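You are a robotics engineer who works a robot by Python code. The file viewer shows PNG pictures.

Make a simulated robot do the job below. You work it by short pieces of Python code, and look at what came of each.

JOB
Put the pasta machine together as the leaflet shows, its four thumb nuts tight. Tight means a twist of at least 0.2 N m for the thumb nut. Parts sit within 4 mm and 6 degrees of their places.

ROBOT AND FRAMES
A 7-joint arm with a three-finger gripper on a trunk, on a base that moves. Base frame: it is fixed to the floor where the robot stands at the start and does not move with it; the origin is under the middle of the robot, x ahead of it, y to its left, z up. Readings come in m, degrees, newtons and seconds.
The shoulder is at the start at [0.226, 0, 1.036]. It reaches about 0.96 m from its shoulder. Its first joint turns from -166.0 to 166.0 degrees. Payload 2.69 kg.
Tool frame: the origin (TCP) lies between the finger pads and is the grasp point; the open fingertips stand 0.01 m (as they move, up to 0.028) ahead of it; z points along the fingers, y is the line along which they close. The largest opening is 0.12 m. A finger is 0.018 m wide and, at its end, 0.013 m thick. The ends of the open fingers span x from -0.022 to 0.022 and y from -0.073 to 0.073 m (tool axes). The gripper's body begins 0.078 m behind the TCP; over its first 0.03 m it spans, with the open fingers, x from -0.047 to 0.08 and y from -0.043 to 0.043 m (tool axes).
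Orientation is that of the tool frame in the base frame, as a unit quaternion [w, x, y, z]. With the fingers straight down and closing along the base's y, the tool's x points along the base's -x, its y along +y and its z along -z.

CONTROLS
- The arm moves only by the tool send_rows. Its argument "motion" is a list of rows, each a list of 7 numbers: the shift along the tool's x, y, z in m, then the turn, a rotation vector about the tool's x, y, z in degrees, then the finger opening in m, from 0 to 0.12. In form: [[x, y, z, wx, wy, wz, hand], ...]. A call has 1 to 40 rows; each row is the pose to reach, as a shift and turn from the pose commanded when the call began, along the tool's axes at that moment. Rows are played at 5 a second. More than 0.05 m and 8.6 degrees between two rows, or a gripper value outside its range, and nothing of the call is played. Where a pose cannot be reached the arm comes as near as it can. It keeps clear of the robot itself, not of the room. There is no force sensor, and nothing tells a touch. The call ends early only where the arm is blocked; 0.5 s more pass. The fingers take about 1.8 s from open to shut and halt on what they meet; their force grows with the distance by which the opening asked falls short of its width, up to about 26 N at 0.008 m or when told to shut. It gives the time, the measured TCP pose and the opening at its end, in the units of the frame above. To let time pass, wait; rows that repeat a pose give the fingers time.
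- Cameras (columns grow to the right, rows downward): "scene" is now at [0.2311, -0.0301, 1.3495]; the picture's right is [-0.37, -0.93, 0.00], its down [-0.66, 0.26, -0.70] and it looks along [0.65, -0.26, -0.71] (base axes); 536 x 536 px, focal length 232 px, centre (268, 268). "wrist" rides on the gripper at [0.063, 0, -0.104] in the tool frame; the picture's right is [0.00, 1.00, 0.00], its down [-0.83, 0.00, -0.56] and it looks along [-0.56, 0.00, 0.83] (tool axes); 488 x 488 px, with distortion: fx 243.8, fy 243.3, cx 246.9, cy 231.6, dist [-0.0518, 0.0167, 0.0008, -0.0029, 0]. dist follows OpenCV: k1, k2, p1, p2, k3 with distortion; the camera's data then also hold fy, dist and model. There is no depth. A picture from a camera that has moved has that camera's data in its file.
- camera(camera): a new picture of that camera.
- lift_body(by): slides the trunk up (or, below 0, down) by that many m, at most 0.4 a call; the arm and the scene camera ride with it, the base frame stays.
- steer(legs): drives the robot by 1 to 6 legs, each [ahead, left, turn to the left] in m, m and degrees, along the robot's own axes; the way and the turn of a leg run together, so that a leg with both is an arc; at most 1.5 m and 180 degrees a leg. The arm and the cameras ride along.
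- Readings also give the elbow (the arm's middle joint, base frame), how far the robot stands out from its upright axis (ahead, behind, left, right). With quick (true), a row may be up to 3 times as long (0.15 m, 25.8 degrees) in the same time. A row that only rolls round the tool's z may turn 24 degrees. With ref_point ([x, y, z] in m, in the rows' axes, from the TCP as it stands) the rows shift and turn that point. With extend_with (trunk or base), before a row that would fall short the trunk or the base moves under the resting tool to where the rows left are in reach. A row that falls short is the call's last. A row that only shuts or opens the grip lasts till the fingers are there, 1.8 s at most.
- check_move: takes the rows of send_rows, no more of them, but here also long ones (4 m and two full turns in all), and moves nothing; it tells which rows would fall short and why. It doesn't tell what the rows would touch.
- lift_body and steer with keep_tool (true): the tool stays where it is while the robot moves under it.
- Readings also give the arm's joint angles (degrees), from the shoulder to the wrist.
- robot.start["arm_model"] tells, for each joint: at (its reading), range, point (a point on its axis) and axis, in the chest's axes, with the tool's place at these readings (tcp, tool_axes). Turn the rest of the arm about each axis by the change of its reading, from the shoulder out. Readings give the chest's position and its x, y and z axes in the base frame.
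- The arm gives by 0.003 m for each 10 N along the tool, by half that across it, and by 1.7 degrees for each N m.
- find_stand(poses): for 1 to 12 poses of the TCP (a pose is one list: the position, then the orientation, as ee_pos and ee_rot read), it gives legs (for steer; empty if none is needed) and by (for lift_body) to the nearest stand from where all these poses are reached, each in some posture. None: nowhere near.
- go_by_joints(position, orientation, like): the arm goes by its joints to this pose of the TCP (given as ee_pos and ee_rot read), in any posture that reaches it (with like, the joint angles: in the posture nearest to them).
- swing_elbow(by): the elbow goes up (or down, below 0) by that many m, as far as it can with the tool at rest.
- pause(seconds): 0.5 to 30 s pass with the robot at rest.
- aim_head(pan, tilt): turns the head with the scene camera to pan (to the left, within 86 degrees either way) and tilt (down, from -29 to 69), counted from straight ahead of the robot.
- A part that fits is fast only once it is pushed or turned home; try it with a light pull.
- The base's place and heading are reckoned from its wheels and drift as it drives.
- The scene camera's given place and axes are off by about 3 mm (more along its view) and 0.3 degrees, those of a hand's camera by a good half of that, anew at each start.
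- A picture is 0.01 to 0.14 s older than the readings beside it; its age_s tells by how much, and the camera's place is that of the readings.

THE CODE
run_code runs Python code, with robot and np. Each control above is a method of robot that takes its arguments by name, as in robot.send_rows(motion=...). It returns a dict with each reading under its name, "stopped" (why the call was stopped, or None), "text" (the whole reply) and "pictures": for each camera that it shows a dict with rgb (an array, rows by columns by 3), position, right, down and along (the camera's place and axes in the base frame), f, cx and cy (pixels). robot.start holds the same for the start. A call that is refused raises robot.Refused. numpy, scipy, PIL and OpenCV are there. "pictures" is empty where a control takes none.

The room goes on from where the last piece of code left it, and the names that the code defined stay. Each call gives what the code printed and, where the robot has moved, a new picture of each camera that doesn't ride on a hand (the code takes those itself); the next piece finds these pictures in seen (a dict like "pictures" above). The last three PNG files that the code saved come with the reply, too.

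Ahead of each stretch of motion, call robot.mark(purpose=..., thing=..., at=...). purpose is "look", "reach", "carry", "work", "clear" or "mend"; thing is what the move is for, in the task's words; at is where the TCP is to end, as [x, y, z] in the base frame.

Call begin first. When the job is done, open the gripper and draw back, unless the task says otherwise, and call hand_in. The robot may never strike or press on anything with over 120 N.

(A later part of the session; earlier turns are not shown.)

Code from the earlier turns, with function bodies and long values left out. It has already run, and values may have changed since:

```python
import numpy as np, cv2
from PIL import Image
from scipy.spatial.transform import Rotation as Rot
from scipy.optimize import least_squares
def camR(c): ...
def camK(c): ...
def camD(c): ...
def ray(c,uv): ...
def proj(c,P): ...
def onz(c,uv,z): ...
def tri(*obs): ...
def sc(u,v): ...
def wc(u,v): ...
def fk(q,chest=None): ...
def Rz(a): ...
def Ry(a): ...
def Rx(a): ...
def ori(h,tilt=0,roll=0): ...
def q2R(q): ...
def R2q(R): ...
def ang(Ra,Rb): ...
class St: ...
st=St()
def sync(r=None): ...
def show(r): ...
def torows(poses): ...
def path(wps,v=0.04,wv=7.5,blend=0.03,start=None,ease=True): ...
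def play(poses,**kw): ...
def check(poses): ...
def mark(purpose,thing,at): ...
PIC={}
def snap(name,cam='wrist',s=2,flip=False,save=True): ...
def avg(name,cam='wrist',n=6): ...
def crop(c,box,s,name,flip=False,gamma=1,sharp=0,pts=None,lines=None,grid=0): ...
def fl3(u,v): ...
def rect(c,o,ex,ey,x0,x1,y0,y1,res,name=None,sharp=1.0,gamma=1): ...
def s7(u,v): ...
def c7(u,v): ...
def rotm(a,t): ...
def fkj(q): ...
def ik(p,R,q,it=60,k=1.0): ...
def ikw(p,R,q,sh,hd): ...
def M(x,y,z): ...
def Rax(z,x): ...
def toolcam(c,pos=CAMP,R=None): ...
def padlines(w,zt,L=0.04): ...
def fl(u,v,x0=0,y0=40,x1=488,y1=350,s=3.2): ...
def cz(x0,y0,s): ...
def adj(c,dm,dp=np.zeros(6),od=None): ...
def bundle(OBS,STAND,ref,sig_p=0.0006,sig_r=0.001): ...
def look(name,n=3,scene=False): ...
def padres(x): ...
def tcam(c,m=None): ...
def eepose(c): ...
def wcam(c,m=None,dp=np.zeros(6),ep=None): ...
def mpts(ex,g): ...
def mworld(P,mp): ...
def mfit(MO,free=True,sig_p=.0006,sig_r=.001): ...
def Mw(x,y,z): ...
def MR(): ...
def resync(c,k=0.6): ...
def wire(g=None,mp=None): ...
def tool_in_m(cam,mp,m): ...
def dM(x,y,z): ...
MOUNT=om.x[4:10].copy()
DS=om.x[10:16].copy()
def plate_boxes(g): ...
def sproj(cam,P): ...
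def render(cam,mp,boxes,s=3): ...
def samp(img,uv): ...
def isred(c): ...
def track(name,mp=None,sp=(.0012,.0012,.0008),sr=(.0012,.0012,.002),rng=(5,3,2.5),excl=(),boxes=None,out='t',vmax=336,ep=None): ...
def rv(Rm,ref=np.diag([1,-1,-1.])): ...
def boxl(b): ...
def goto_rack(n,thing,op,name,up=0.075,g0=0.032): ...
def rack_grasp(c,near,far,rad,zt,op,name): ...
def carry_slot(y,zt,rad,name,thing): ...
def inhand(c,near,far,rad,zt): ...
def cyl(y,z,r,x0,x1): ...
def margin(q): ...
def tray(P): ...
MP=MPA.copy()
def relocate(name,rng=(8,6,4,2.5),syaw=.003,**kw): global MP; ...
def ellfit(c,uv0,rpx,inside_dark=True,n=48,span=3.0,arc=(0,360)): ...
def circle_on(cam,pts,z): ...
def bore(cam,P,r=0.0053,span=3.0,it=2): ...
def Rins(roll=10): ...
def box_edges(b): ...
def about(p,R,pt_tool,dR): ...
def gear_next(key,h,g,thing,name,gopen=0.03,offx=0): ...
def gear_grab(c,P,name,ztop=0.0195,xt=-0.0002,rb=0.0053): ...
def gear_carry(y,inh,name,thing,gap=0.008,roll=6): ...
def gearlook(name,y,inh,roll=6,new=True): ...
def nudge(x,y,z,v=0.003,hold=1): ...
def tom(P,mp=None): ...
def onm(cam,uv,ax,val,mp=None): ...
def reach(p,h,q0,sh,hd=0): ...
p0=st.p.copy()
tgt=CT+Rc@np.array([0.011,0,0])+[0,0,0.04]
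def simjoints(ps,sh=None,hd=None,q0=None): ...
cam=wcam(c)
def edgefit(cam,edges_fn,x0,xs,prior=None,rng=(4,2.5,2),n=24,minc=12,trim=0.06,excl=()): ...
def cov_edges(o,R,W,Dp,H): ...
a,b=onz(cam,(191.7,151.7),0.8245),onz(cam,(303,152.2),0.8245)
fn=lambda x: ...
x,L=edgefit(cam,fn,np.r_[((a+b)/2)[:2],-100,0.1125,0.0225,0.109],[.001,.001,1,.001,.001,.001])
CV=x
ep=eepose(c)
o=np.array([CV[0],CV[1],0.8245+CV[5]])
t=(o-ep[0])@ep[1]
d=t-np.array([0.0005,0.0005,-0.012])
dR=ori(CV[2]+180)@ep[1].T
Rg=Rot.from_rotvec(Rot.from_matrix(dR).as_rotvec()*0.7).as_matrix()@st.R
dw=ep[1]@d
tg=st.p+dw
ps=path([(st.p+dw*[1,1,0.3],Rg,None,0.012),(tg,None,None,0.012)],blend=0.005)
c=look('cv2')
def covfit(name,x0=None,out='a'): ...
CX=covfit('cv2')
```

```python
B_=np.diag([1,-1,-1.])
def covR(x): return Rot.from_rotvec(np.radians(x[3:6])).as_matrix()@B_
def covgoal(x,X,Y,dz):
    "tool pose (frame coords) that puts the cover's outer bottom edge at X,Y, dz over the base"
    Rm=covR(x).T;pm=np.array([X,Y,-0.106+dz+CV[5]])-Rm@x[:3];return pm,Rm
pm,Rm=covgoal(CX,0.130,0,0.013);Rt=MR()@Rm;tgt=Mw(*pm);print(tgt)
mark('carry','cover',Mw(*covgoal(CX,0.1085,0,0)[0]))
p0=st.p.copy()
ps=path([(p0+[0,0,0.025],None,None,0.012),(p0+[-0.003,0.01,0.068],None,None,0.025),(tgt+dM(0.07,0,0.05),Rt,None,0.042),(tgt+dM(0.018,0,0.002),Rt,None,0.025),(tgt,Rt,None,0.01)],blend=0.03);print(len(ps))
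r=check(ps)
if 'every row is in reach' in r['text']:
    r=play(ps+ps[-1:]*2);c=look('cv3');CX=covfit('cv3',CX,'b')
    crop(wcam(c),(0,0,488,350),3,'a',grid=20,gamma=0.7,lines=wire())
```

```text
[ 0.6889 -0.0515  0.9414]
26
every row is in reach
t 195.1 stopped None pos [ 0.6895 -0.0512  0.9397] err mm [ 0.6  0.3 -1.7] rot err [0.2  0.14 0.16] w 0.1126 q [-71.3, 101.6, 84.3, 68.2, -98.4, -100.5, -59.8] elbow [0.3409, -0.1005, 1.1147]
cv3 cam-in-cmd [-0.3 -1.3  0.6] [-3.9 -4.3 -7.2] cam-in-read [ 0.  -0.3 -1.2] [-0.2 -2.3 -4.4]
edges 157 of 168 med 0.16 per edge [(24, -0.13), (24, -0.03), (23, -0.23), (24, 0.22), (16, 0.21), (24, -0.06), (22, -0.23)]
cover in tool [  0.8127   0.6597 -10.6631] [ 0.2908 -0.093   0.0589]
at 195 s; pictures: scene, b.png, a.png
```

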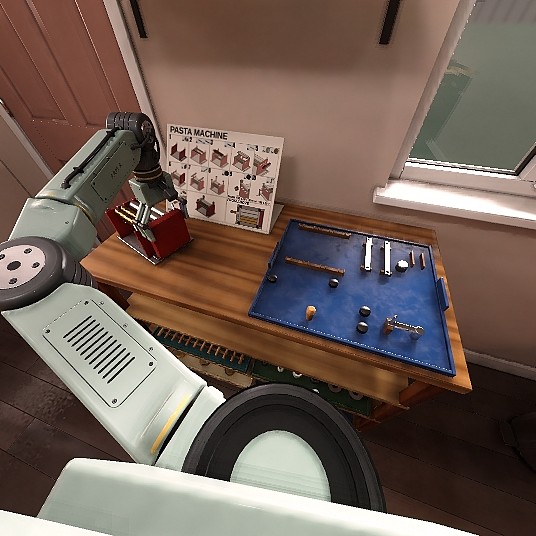

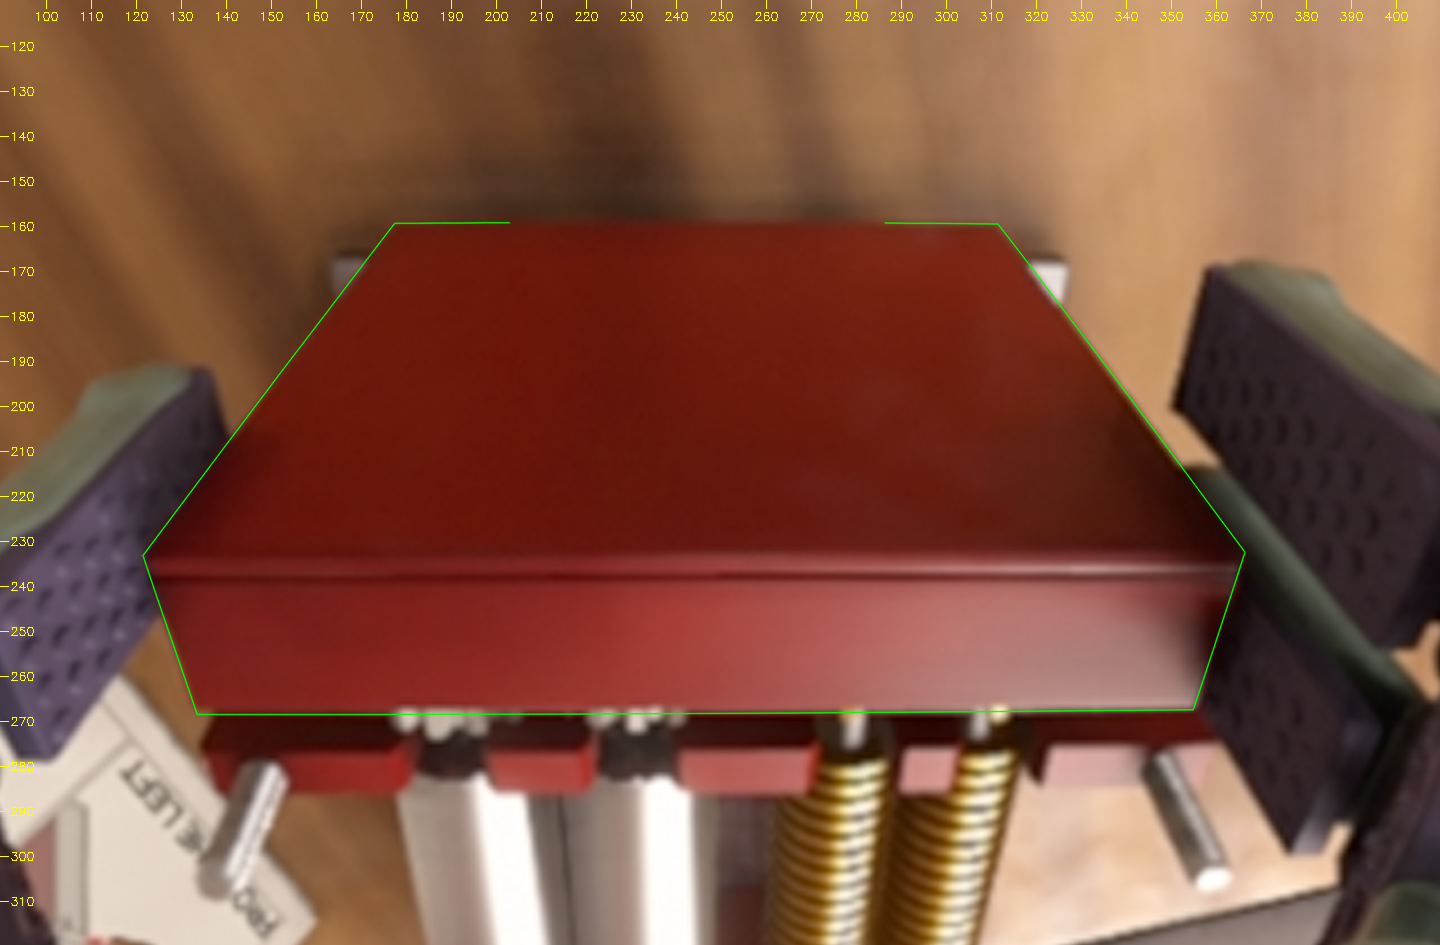

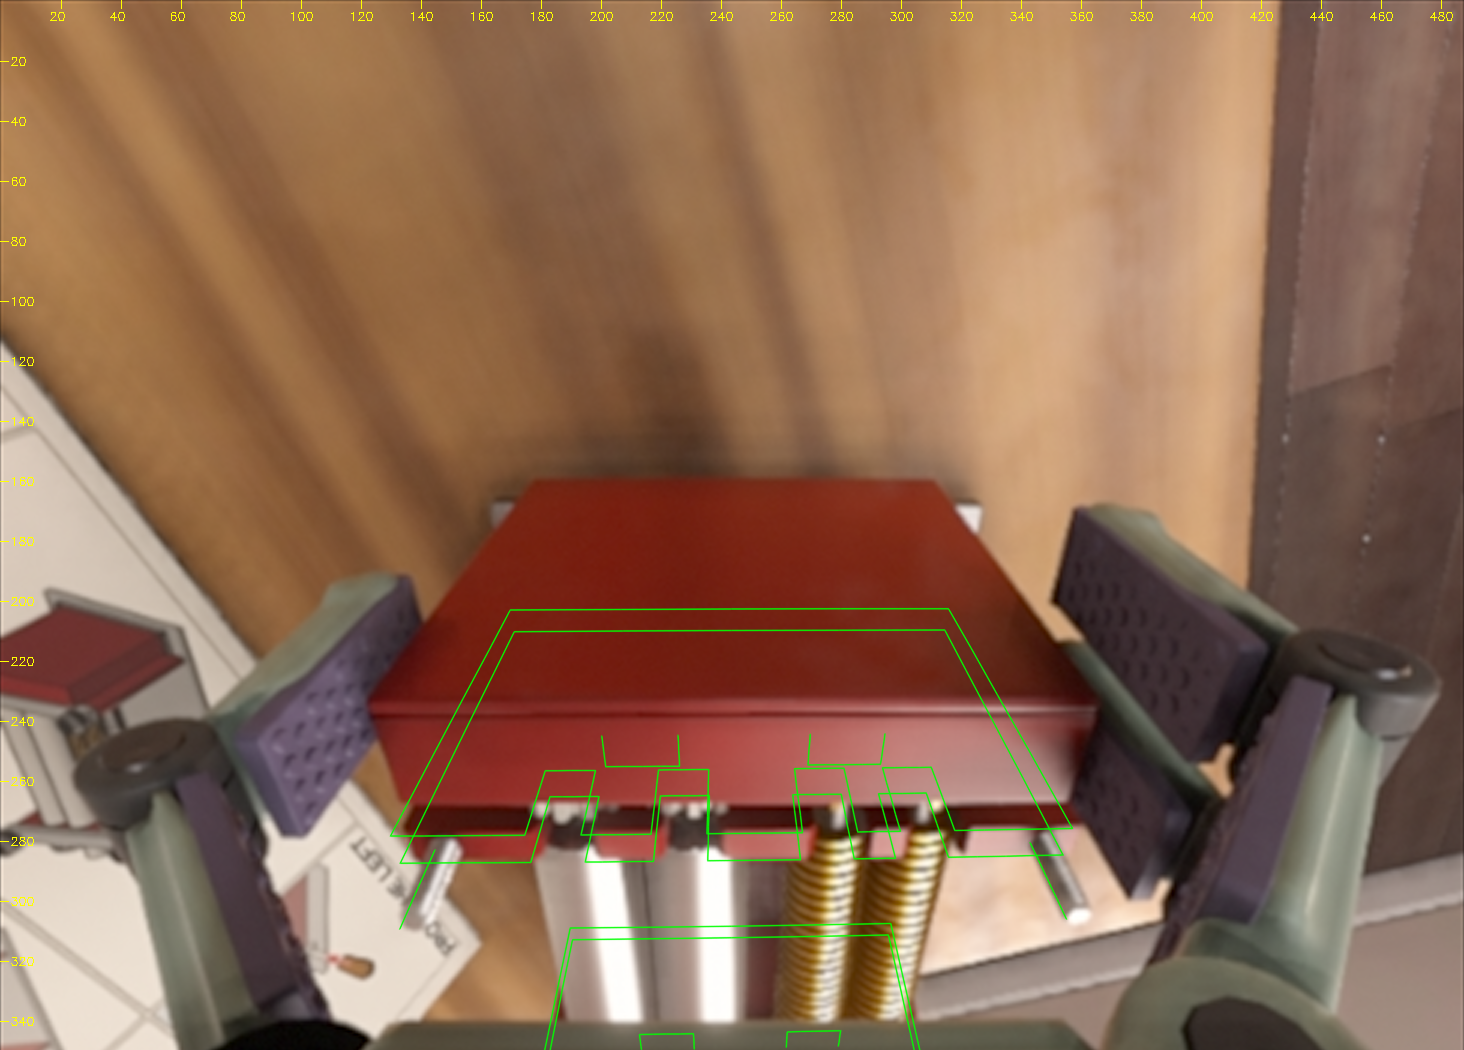

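```python
def pnp(name,obs,sp=(.004,.004,.002),sr=(.002,.002,.003),ep=None,sig=0.5):
    c=PIC[name];ep=ep or eepose(c);P=mworld(np.array([o[0] for o in obs])*0.001,MP);U=np.array([o[1] for o in obs],float)
    f=lambda x:np.r_[((proj(wcam(c,None,x,ep),P)-U)/sig).ravel(),x[:3]/sp,x[3:]/sr]
    o=least_squares(f,np.zeros(6),x_scale=[.001]*6);cam=wcam(c,None,o.x,ep);pm,Rm=tool_in_m(cam,MP,MOUNT);c['cam']=cam;c['pm']=pm;c['Rm']=Rm
    print('res',np.round(o.fun[:-6].reshape(-1,2)*sig,1).tolist(),'dx',np.round(o.x*1000,1),'tool in frame',np.round(pm*1000,2));return pm,Rm
def covstate(name,x):
    c=PIC[name];R=c['Rm']@covR(x);o=c['pm']+c['Rm']@x[:3];b=o+R@np.array([0,0,-CV[5]])
    print('cover top',o*1000,'bottom',b*1000,'rot',np.round(np.degrees(Rot.from_matrix(R).as_rotvec()),2));return b,R
f=cz(90,110,4.5)
pm,Rm=pnp('cv3',[((79,63.5,0),f(268,768)),((79,-63.5,0),f(1158,760)),((79,63.5,20.7),f(214,882)),((79,-63.5,20.7),f(1214,879)),((118,74,-106),f(332,260)),((118,-74,-106),f(1067,263))])
covstate('cv3',CX)
crop(c['cam'],(90,140,410,320),4.5,'a',grid=10,gamma=0.7,lines=wire())
```

```text
res [[-0.4, 0.4], [-0.4, 0.5], [0.3, 1.3], [-0.2, -0.7], [1.6, -1.2], [-0.7, -1.1]] dx [ 2.8 -0.7  1.  -2.9  0.2  3.2] tool in frame [127.44   3.76   8.41]
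cover top [128.1929   3.3032  19.0923] bottom [128.6988   1.8611 -92.8409] rot [-0.74 -0.26  0.49]
at 195 s; pictures: a.png
```

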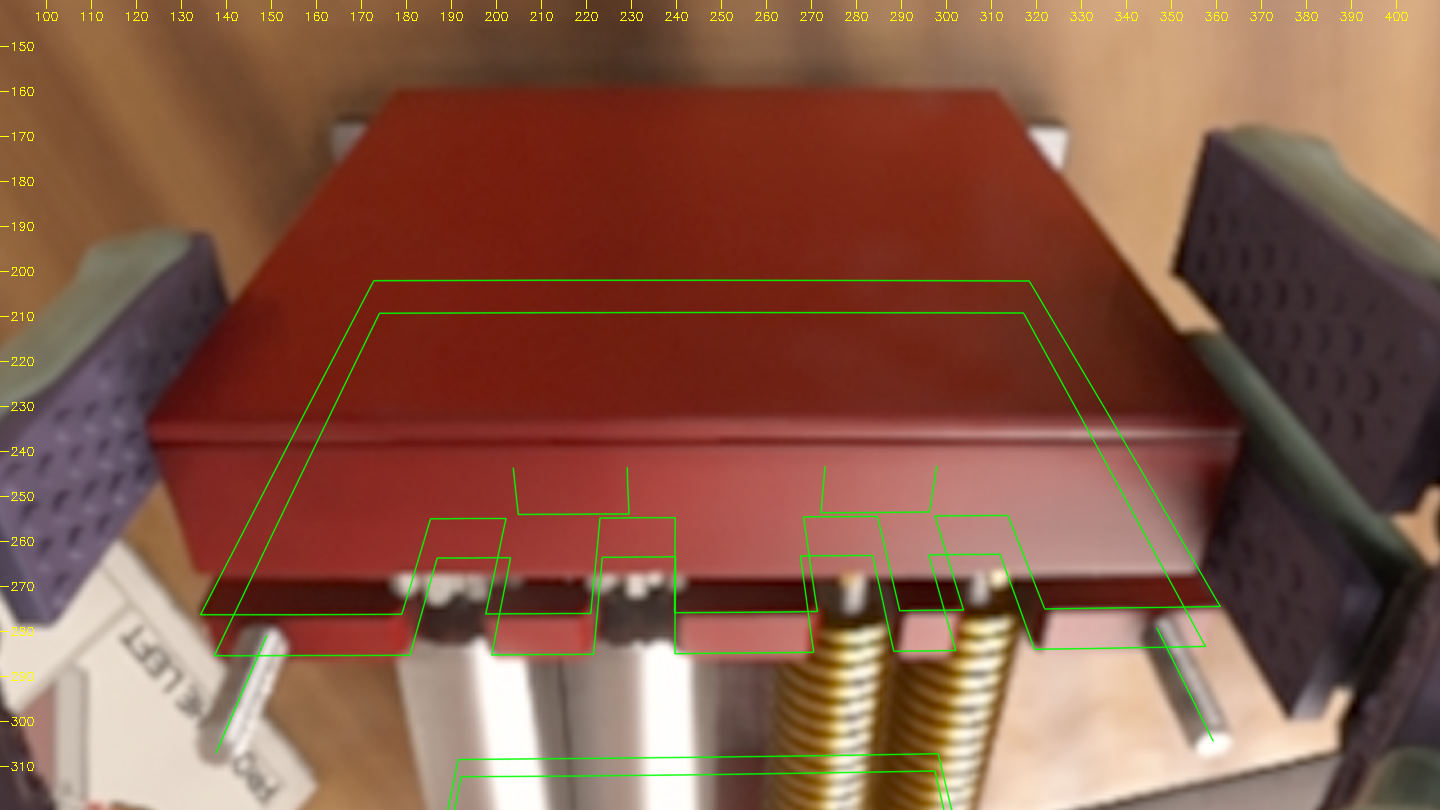

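```python
def covmove(name,x,X,Y,dz,v=0.006,first=None,k=1.0):
    c=PIC[name];pg,Rg=covgoal(x,X,Y,dz);dR=MR()@Rot.from_rotvec(k*Rot.from_matrix(Rg@c['Rm'].T).as_rotvec()).as_matrix()@MR().T
    R2m=MR().T@dR@MR()@c['Rm'];bt=x[:3]+covR(x)@np.array([0,0,-CV[5]]);pg=np.array([X,Y,-0.106+dz])-R2m@bt
    d=pg-c['pm'];print('d',d*1000)
    wps=[(st.p+dM(*d),dR@st.R,None,v)]
    if first is not None: wps=[(st.p+dM(*(d*first)),dR@st.R,None,v)]+wps
    ps=path(wps,blend=0.002);return play(ps+ps[-1:]*2)
r=covmove('cv3',CX,0.1095,0,0.009,first=np.array([0.25,1,0.2]))
c=look('cv4');CX=covfit('cv4',CX,None)
crop(c,(140,125,350,205),7,'a',grid=10,gamma=0.7,sharp=0.8)
crop(wcam(c),(90,110,410,320),4.5,'b',grid=10,gamma=0.7)
```

```text
d [-18.736   -3.1588  -4.1384]
t 196.5 stopped None pos [ 0.6942 -0.0329  0.9359] err mm [-0.9  0.6 -1.3] rot err [-0.01 -0.09  0.08] w 0.1126 q [-70.5, 101.3, 85.2, 64.0, -98.2, -99.3, -55.8] elbow [0.3432, -0.1024, 1.1098]
cv4 cam-in-cmd [ 0.4 -0.7  1.5] [ 3.3 -1.8 -3.1] cam-in-read [ 0.5 -1.8  0.1] [ 1.7 -1.2 -1.7]
edges 150 of 168 med 0.28 per edge [(24, 0.03), (24, -0.29), (15, -0.77), (24, 0.18), (18, 0.05), (22, -0.22), (23, -0.56)]
cover in tool [  0.4797  -0.0207 -10.8965] [-0.786   0.726  -0.0788]
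at 197 s; pictures: scene, a.png, b.png
```

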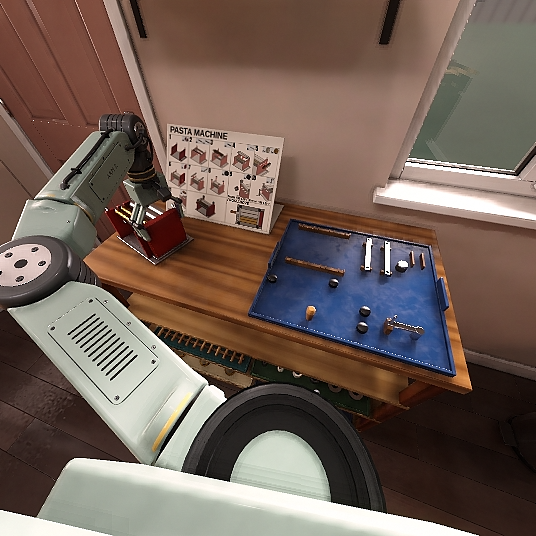

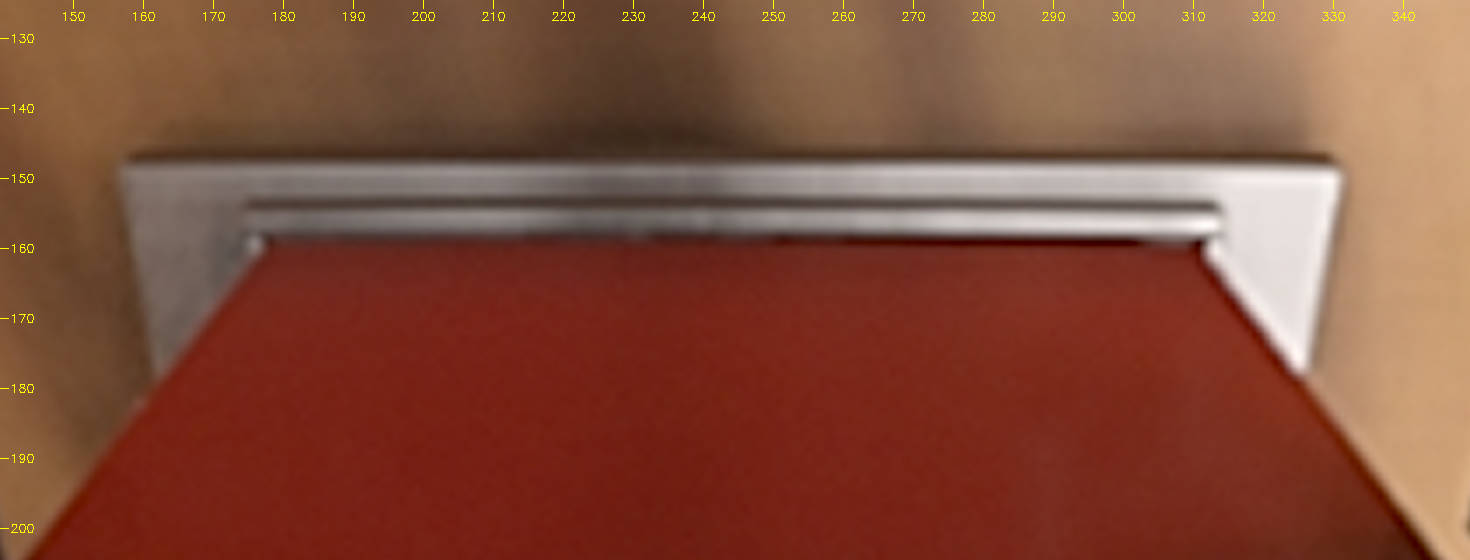

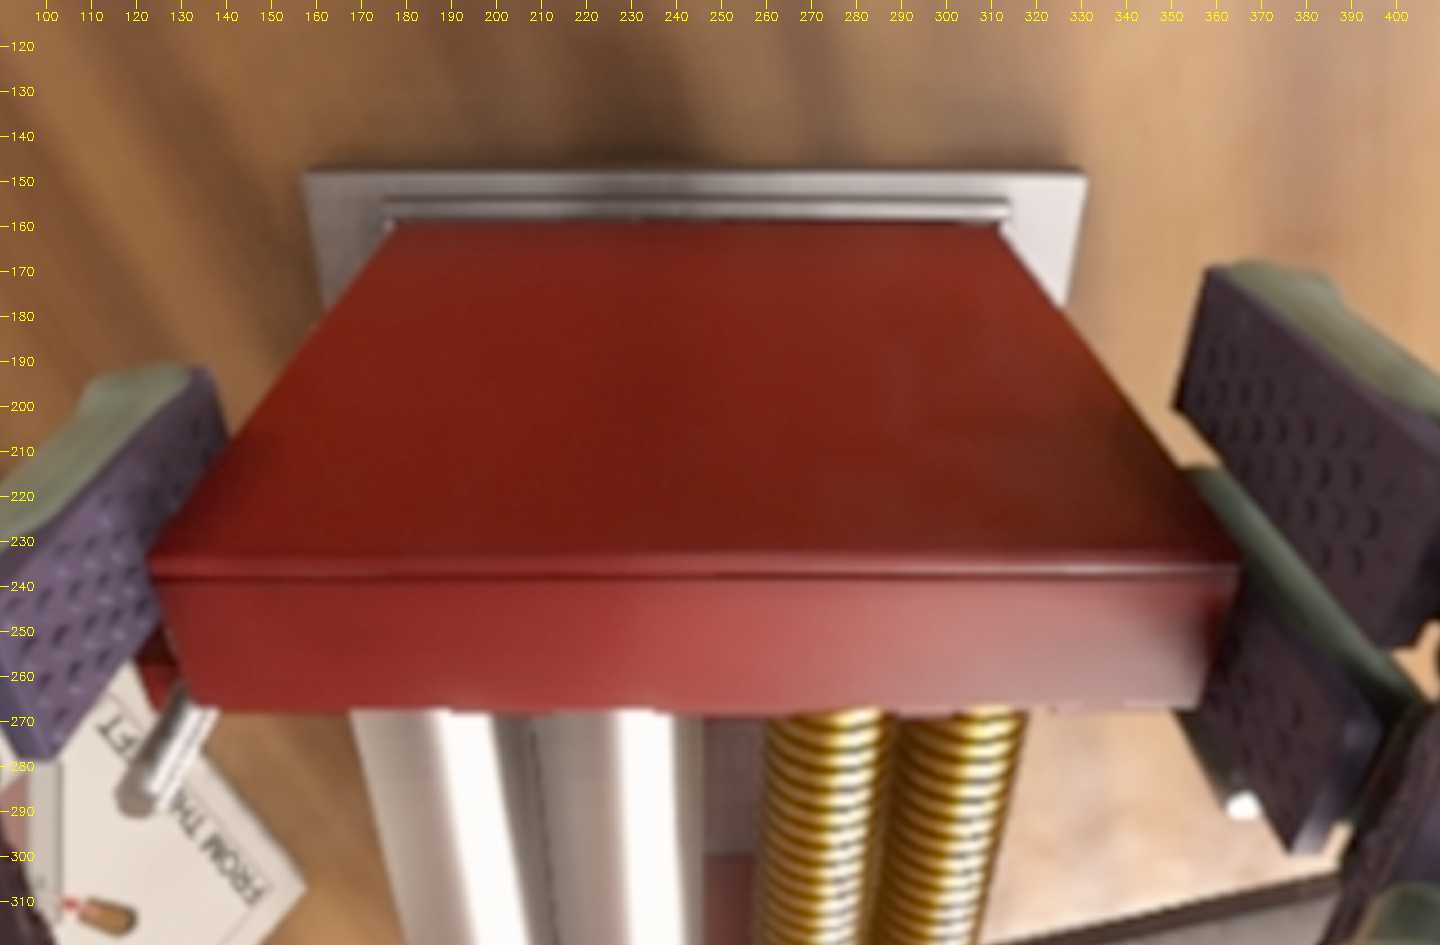

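```python
CX=np.array([0.00081,0.00066,-0.01066,0.29,-0.09,0.06])
import matplotlib;matplotlib.use('Agg')
```

```text
Traceback (most recent call last):
  File "code126", line 3, in <module>
    import matplotlib;matplotlib.use('Agg')
    ^^^^^^^^^^^^^^^^^
ModuleNotFoundError: No module named 'matplotlib'
at 197 s; pictures: none, as the robot has not moved
```

```python
def rimprof(name):
    img=PIC[name]['f32']
    for u0,u1 in((182,196),(238,252),(292,306)):
        print(u0,'G',dict(zip(range(145,166),np.round(img[145:166,u0:u1,1].mean(1)).astype(int).tolist())))
rimprof('cv4');rimprof('cv3')
f=cz(90,110,4.5)
pm,Rm=pnp('cv4',[((79,63.5,20.7),f(136,797)),((79,-63.5,20.7),f(1243,806)),((117,75,-106),f(303,173)),((117,-75,-106),f(1088,176))])
b,R=covstate('cv4',CX)
cam=c['cam']
for uv in((174.8,154.2),(314.2,154.7),(190,158.2),(300,158.7)): print(uv,onm(cam,uv,2,-0.101)*1000)
```

```text
182 G {145: 34, 146: 30, 147: 35, 148: 62, 149: 90, 150: 85, 151: 80, 152: 75, 153: 52, 154: 47, 155: 68, 156: 69, 157: 59, 158: 38, 159: 26, 160: 22, 161: 19, 162: 18, 163: 19, 164: 19, 165: 19}
238 G {145: 30, 146: 31, 147: 37, 148: 61, 149: 90, 150: 86, 151: 81, 152: 72, 153: 48, 154: 51, 155: 80, 156: 82, 157: 65, 158: 36, 159: 20, 160: 17, 161: 16, 162: 16, 163: 16, 164: 16, 165: 16}
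292 G {145: 59, 146: 52, 147: 53, 148: 101, 149: 154, 150: 159, 151: 155, 152: 146, 153: 107, 154: 81, 155: 129, 156: 168, 157: 167, 158: 94, 159: 29, 160: 24, 161: 24, 162: 23, 163: 23, 164: 23, 165: 23}
182 G {145: 45, 146: 44, 147: 44, 148: 44, 149: 44, 150: 44, 151: 45, 152: 45, 153: 43, 154: 41, 155: 39, 156: 37, 157: 36, 158: 33, 159: 26, 160: 19, 161: 16, 162: 16, 163: 16, 164: 16, 165: 15}
238 G {145: 57, 146: 56, 147: 55, 148: 53, 149: 52, 150: 52, 151: 52, 152: 51, 153: 49, 154: 46, 155: 42, 156: 40, 157: 38, 158: 34, 159: 26, 160: 20, 161: 18, 162: 18, 163: 18, 164: 18, 165: 18}
292 G {145: 89, 146: 87, 147: 86, 148: 84, 149: 82, 150: 81, 151: 80, 152: 78, 153: 77, 154: 76, 155: 74, 156: 73, 157: 73, 158: 69, 159: 54, 160: 35, 161: 28, 162: 28, 163: 27, 164: 26, 165: 25}
res [[-0.1, 1.3], [-0.1, -0.8], [0.8, -0.4], [-0.5, -0.5]] dx [ 2.9 -0.3  1.4 -2.  -1.5  5.9] tool in frame [108.9   -0.08   4.34]
cover top [109.6953  -0.7593  14.9985] bottom [109.7303   0.0534 -96.9421] rot [ 0.42 -0.02  0.  ]
(174.8, 154.2) [ 112.6463   59.6321 -101.    ]
(314.2, 154.7) [ 112.6148  -59.7437 -101.    ]
(190, 158.2) [ 109.1298   47.0383 -101.    ]
(300, 158.7) [ 109.0056  -47.8716 -101.    ]
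at 197 s; pictures: none, as the robot has not moved
```

```python
dR=MR()@Rx(-0.3)@MR().T;bt=CX[:3]+covR(CX)@np.array([0,0,-CV[5]]);p1,R1=about(st.p,st.R,bt,dR)
ps=path([(p1+dM(-0.0007,0,-0.003),R1,None,0.002)]);r=play(ps+ps[-1:]*2)
c=look('cv5');rimprof('cv5')
crop(c,(140,125,350,205),7,'a',grid=10,gamma=0.7,sharp=0.8)
```

```text
t 197.6 stopped None pos [ 0.6969 -0.0333  0.9345] err mm [ 1.  -0.2  0.3] rot err [-0.23 -0.    0.08] w 0.1126 q [-69.9, 101.1, 85.4, 63.2, -98.1, -99.5, -55.5] elbow [0.3479, -0.1016, 1.1098]
cv5 cam-in-cmd [-0.9 -0.6  1.6] [ 1.8  3.5 -4.2] cam-in-read [-0.2  0.3  2.1] [-0.3 -0.1 -2.8]
182 G {145: 40, 146: 36, 147: 34, 148: 44, 149: 70, 150: 96, 151: 87, 152: 78, 153: 65, 154: 48, 155: 52, 156: 69, 157: 64, 158: 47, 159: 25, 160: 17, 161: 17, 162: 17, 163: 17, 164: 17, 165: 17}
238 G {145: 38, 146: 35, 147: 36, 148: 49, 149: 78, 150: 102, 151: 94, 152: 85, 153: 67, 154: 46, 155: 52, 156: 63, 157: 66, 158: 53, 159: 27, 160: 15, 161: 15, 162: 15, 163: 15, 164: 15, 165: 16}
292 G {145: 67, 146: 60, 147: 50, 148: 71, 149: 130, 150: 179, 151: 173, 152: 161, 153: 134, 154: 93, 155: 100, 156: 130, 157: 149, 158: 159, 159: 91, 160: 30, 161: 27, 162: 27, 163: 26, 164: 25, 165: 24}
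at 198 s; pictures: scene, a.png
```

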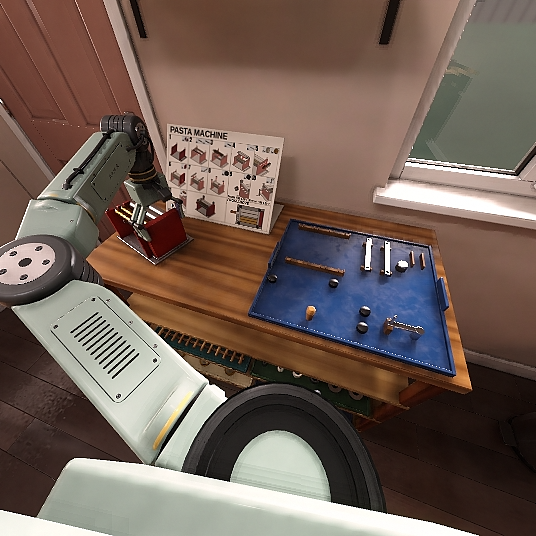

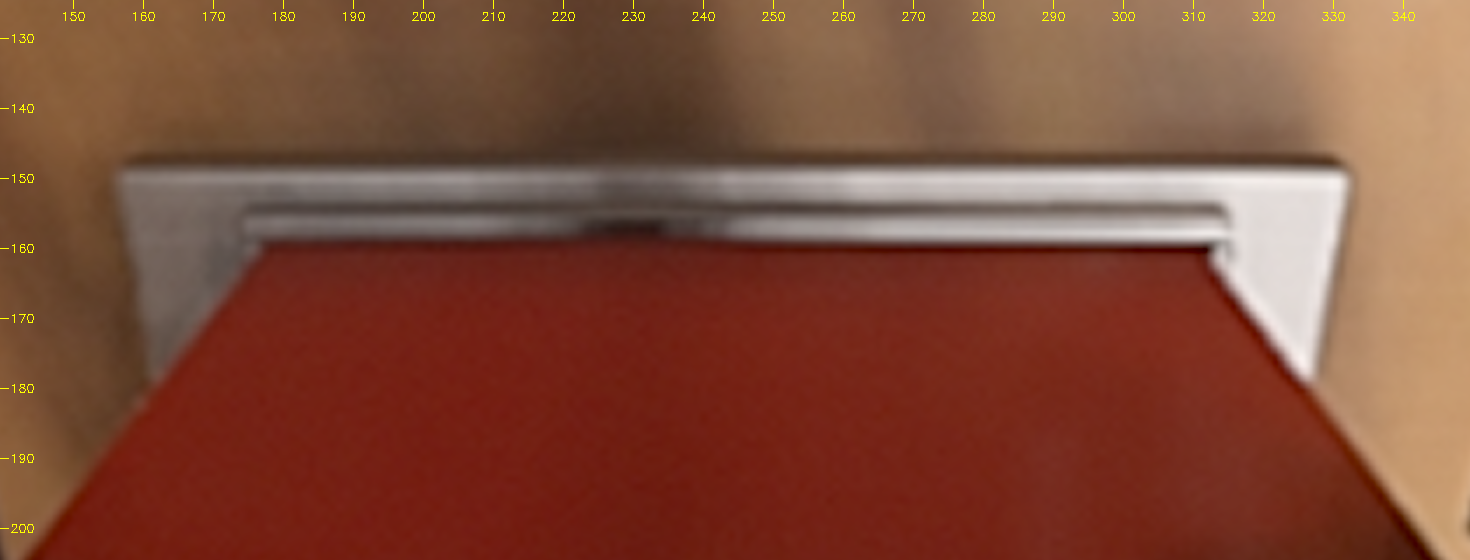

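```python
dR=MR()@Rz(-0.15)@MR().T;p1,R1=about(st.p,st.R,bt,dR)
ps=path([(p1+dM(-0.0007,-0.0003,-0.001),R1,None,0.001),(p1+dM(-0.0007,-0.0003,-0.006),R1,None,0.0015)],blend=0.0003);r=play(ps+ps[-1:]*2)
c=look('cv6');rimprof('cv6')
a=crop(c,(140,125,350,205),7,None,grid=10,gamma=0.7,sharp=0.8);b=crop(c,(100,200,394,320),5,None,grid=10,gamma=0.7,sharp=0.8)
Image.fromarray(np.vstack([a,b])).save('a.png')
```

```text
t 199.3 stopped None pos [ 0.6956 -0.0326  0.9287] err mm [-0.3 -0.2  0.5] rot err [0.12 0.07 0.13] w 0.1126 q [-70.2, 100.7, 85.6, 64.0, -97.5, -99.0, -55.7] elbow [0.3465, -0.1038, 1.107]
cv6 cam-in-cmd [ 0.4 -0.6  1.7] [-1.2 -1.  -5.3] cam-in-read [-0.1 -0.5  2.1] [ 0.9  0.2 -3. ]
182 G {145: 40, 146: 39, 147: 34, 148: 35, 149: 53, 150: 81, 151: 96, 152: 88, 153: 81, 154: 64, 155: 44, 156: 48, 157: 61, 158: 58, 159: 42, 160: 22, 161: 15, 162: 16, 163: 18, 164: 19, 165: 20}
238 G {145: 36, 146: 35, 147: 36, 148: 44, 149: 68, 150: 94, 151: 101, 152: 98, 153: 91, 154: 63, 155: 48, 156: 60, 157: 52, 158: 45, 159: 29, 160: 12, 161: 8, 162: 10, 163: 12, 164: 14, 165: 15}
292 G {145: 68, 146: 64, 147: 52, 148: 55, 149: 101, 150: 154, 151: 163, 152: 164, 153: 156, 154: 109, 155: 68, 156: 96, 157: 126, 158: 129, 159: 115, 160: 61, 161: 18, 162: 18, 163: 20, 164: 21, 165: 22}
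at 199 s; pictures: scene, a.png
```

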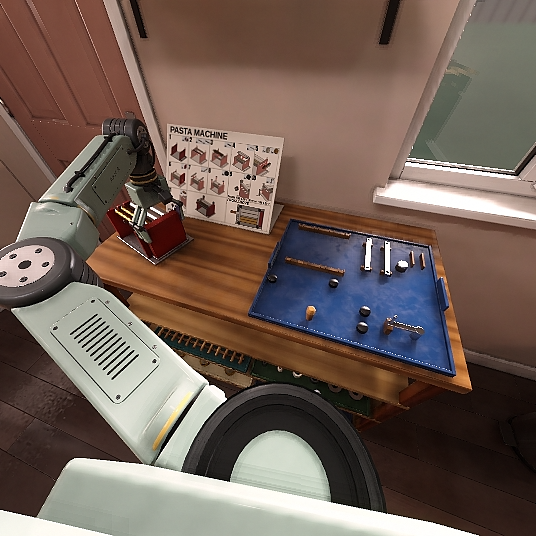

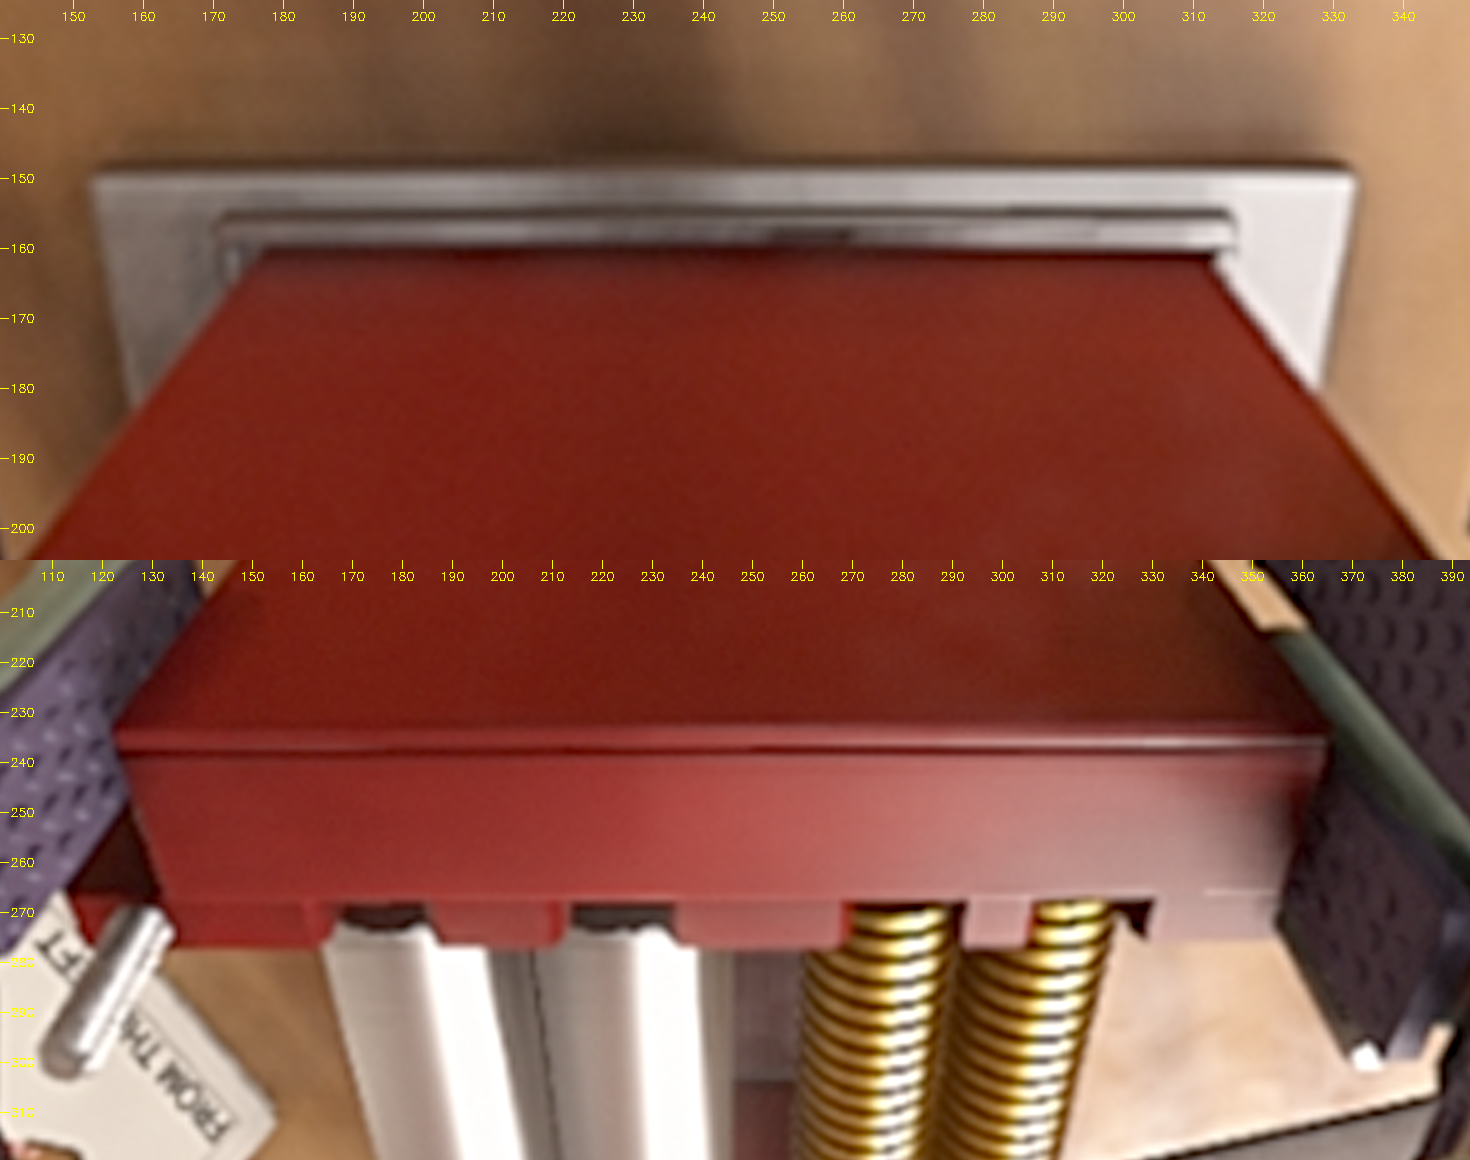

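```python
ps=path([(st.p+[0,0,-0.0024],None,None,0.0015)]);r=play(ps+ps[-1:])
c=look('cv7');rimprof('cv7')
mark('clear','cover',st.p+[0,0,0.075])
r=play([(st.p,st.R,0.12)]+path([(st.p+[0,0,0.03],None,None,0.014),(st.p+[0,0,0.075],None,None,0.025)],start=(st.p,st.R,0.12)))
c=look('cv8')
crop(wcam(c),(90,110,410,340),4.5,'a',grid=10,gamma=0.7,sharp=0.5)
```

```text
t 200.2 stopped None pos [ 0.6953 -0.0325  0.9284] err mm [-0.6 -0.1  2.6] rot err [ 0.14 -0.18  0.13] w 0.1126 q [-70.4, 100.6, 85.5, 64.2, -97.5, -98.8, -55.7] elbow [0.3465, -0.1038, 1.107]
cv7 cam-in-cmd [ 1.9 -1.4 -1.6] [ 4.  -0.9 -5.1] cam-in-read [ 1.1 -2.   0.7] [ 2.4  2.7 -2.8]
182 G {145: 39, 146: 38, 147: 34, 148: 35, 149: 52, 150: 79, 151: 93, 152: 85, 153: 78, 154: 62, 155: 43, 156: 47, 157: 60, 158: 56, 159: 41, 160: 21, 161: 14, 162: 16, 163: 17, 164: 18, 165: 19}
238 G {145: 35, 146: 34, 147: 35, 148: 41, 149: 60, 150: 85, 151: 96, 152: 92, 153: 84, 154: 60, 155: 44, 156: 53, 157: 60, 158: 56, 159: 36, 160: 15, 161: 8, 162: 10, 163: 12, 164: 13, 165: 14}
292 G {145: 67, 146: 63, 147: 53, 148: 54, 149: 99, 150: 158, 151: 181, 152: 182, 153: 174, 154: 135, 155: 85, 156: 91, 157: 115, 158: 131, 159: 130, 160: 72, 161: 20, 162: 18, 163: 20, 164: 21, 165: 22}
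t 202.1 stopped None pos [ 0.6965 -0.0315  0.9995] err mm [ 0.6  0.9 -1.3] rot err [ 0.04 -0.24  0.13] w 0.1201 q [-67.7, 106.4, 83.0, 57.3, -100.2, -104.7, -52.9] elbow [0.3589, -0.118, 1.1377]
cv8 cam-in-cmd [0.6 0.1 2.6] [ 3.2 -1.5 -6.6] cam-in-read [1.3 0.  1.1] [-0.2  1.1 -4.3]
at 202 s; pictures: scene, a.png
```

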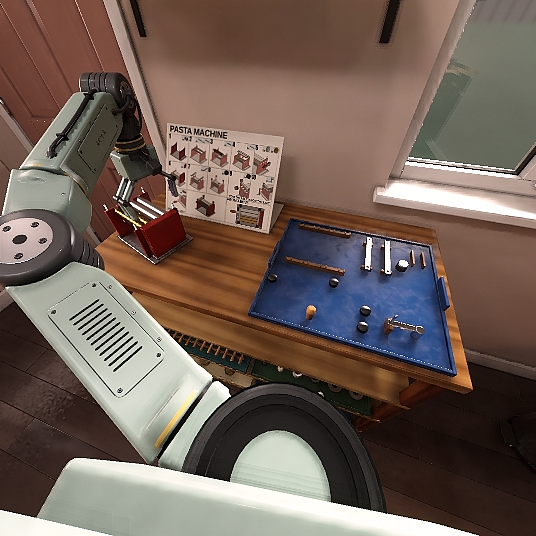

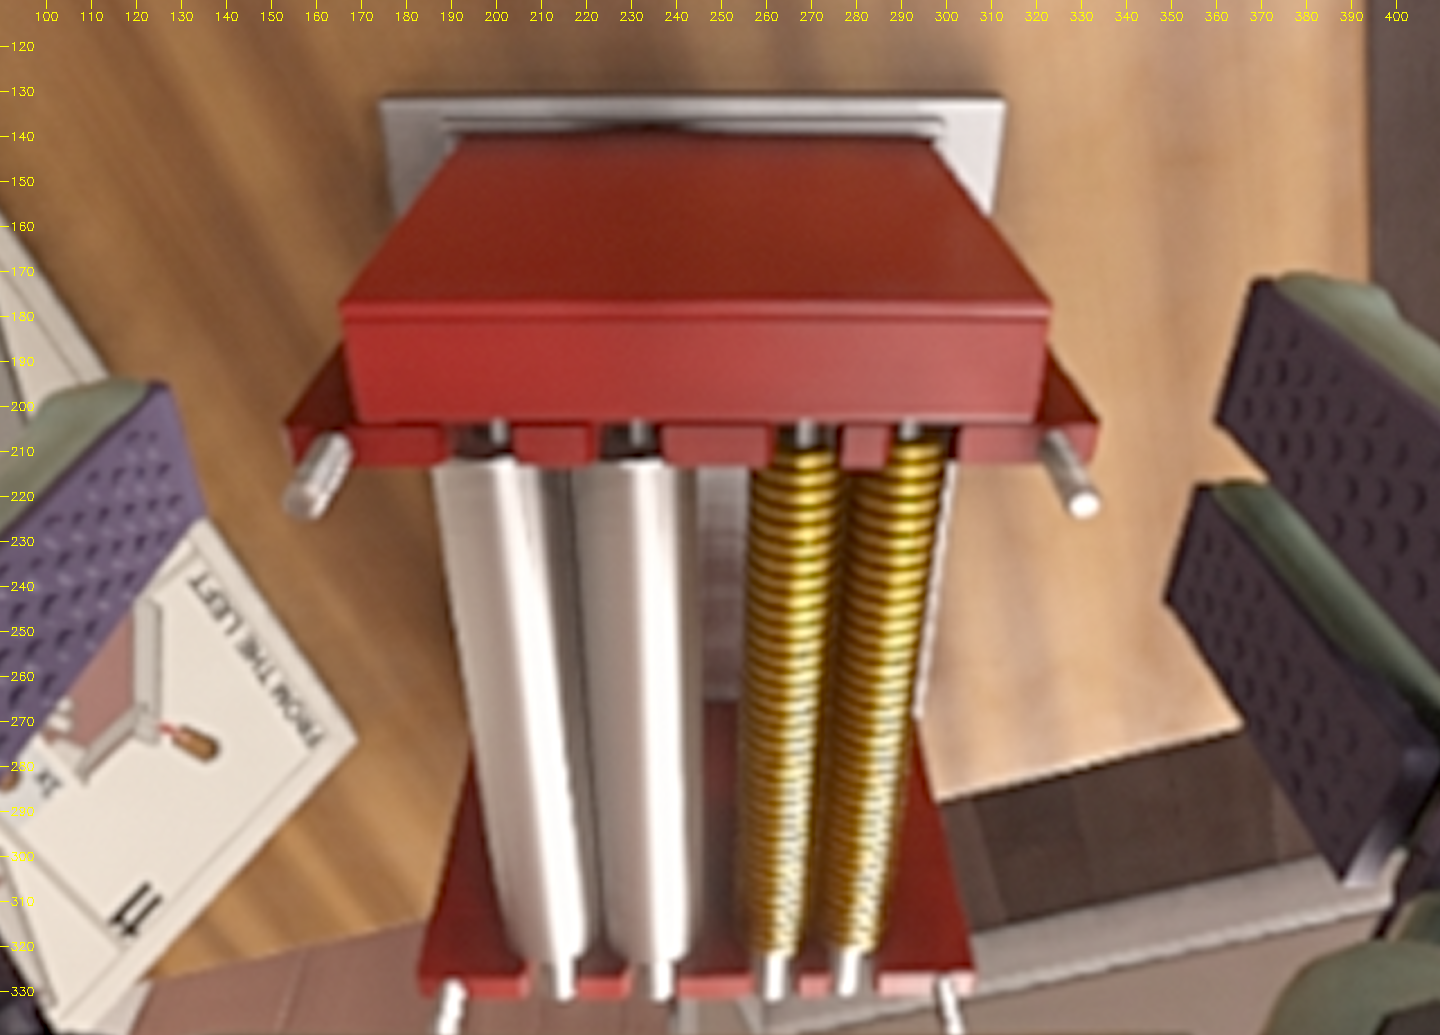

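```python
f=cz(90,110,4.5)
obs=[((79,63.5,20.7),f(303,501)),((79,-63.5,20.7),f(1084,505)),((117,75,-106),f(380,98)),((117,-75,-106),f(1005,99)),((83,72,0),f(284,424)),((83,-72,0),f(1100,424)),((-75,72,0),f(417,975)),((-75,-72,0),f(975,971))]
pm,Rm=pnp('cv8',obs)
cam=c['cam']
fn=lambda x:cov_edges(Mw(*x[:3]),MR()@Rot.from_rotvec(np.radians(x[3:6])).as_matrix(),CV[3],CV[4],CV[5])[2:]
x,L=edgefit(cam,fn,[0.109,0,0.006,0,0,0],[.001]*3+[1]*3,prior=[.003,.003,.005,1,1,1]);print(x[:3]*1000,x[3:])
crop(cam,(140,120,350,240),7,'a',grid=10,gamma=0.7,sharp=0.5,lines=L+wire()[:2])
for uv in(f(340,303),f(1052,303)):
    print([np.round(onm(cam,uv,2,z)*1000,1).tolist() for z in(0.006,0.011)])
s=avg('sC','scene',n=4);crop(adj(s,DS),(100,180,210,280),10,'b',grid=10,gamma=0.6,sharp=0.5)
```

```text
res [[-0.4, 0.9], [-0.2, -0.4], [0.6, -0.2], [-0.2, -0.2], [0.0, 0.1], [0.1, -0.2], [-0.0, -0.0], [0.3, -0.1]] dx [ 2.1 -0.8  2.6 -0.7 -0.2  5.3] tool in frame [107.93  -0.12  68.6 ]
edges 117 of 120 med 0.21 per edge [(24, -0.16), (24, 0.11), (21, 0.13), (24, -0.1), (24, -0.2)]
[108.5962  -0.6739   6.4724] [ 0.0839  0.5944 -0.2701]
[[107.7, 56.0, 6.0], [109.6, 54.3, 11.0]]
[[107.6, -57.4, 6.0], [109.5, -55.7, 11.0]]
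at 202 s; pictures: a.png, b.png
```

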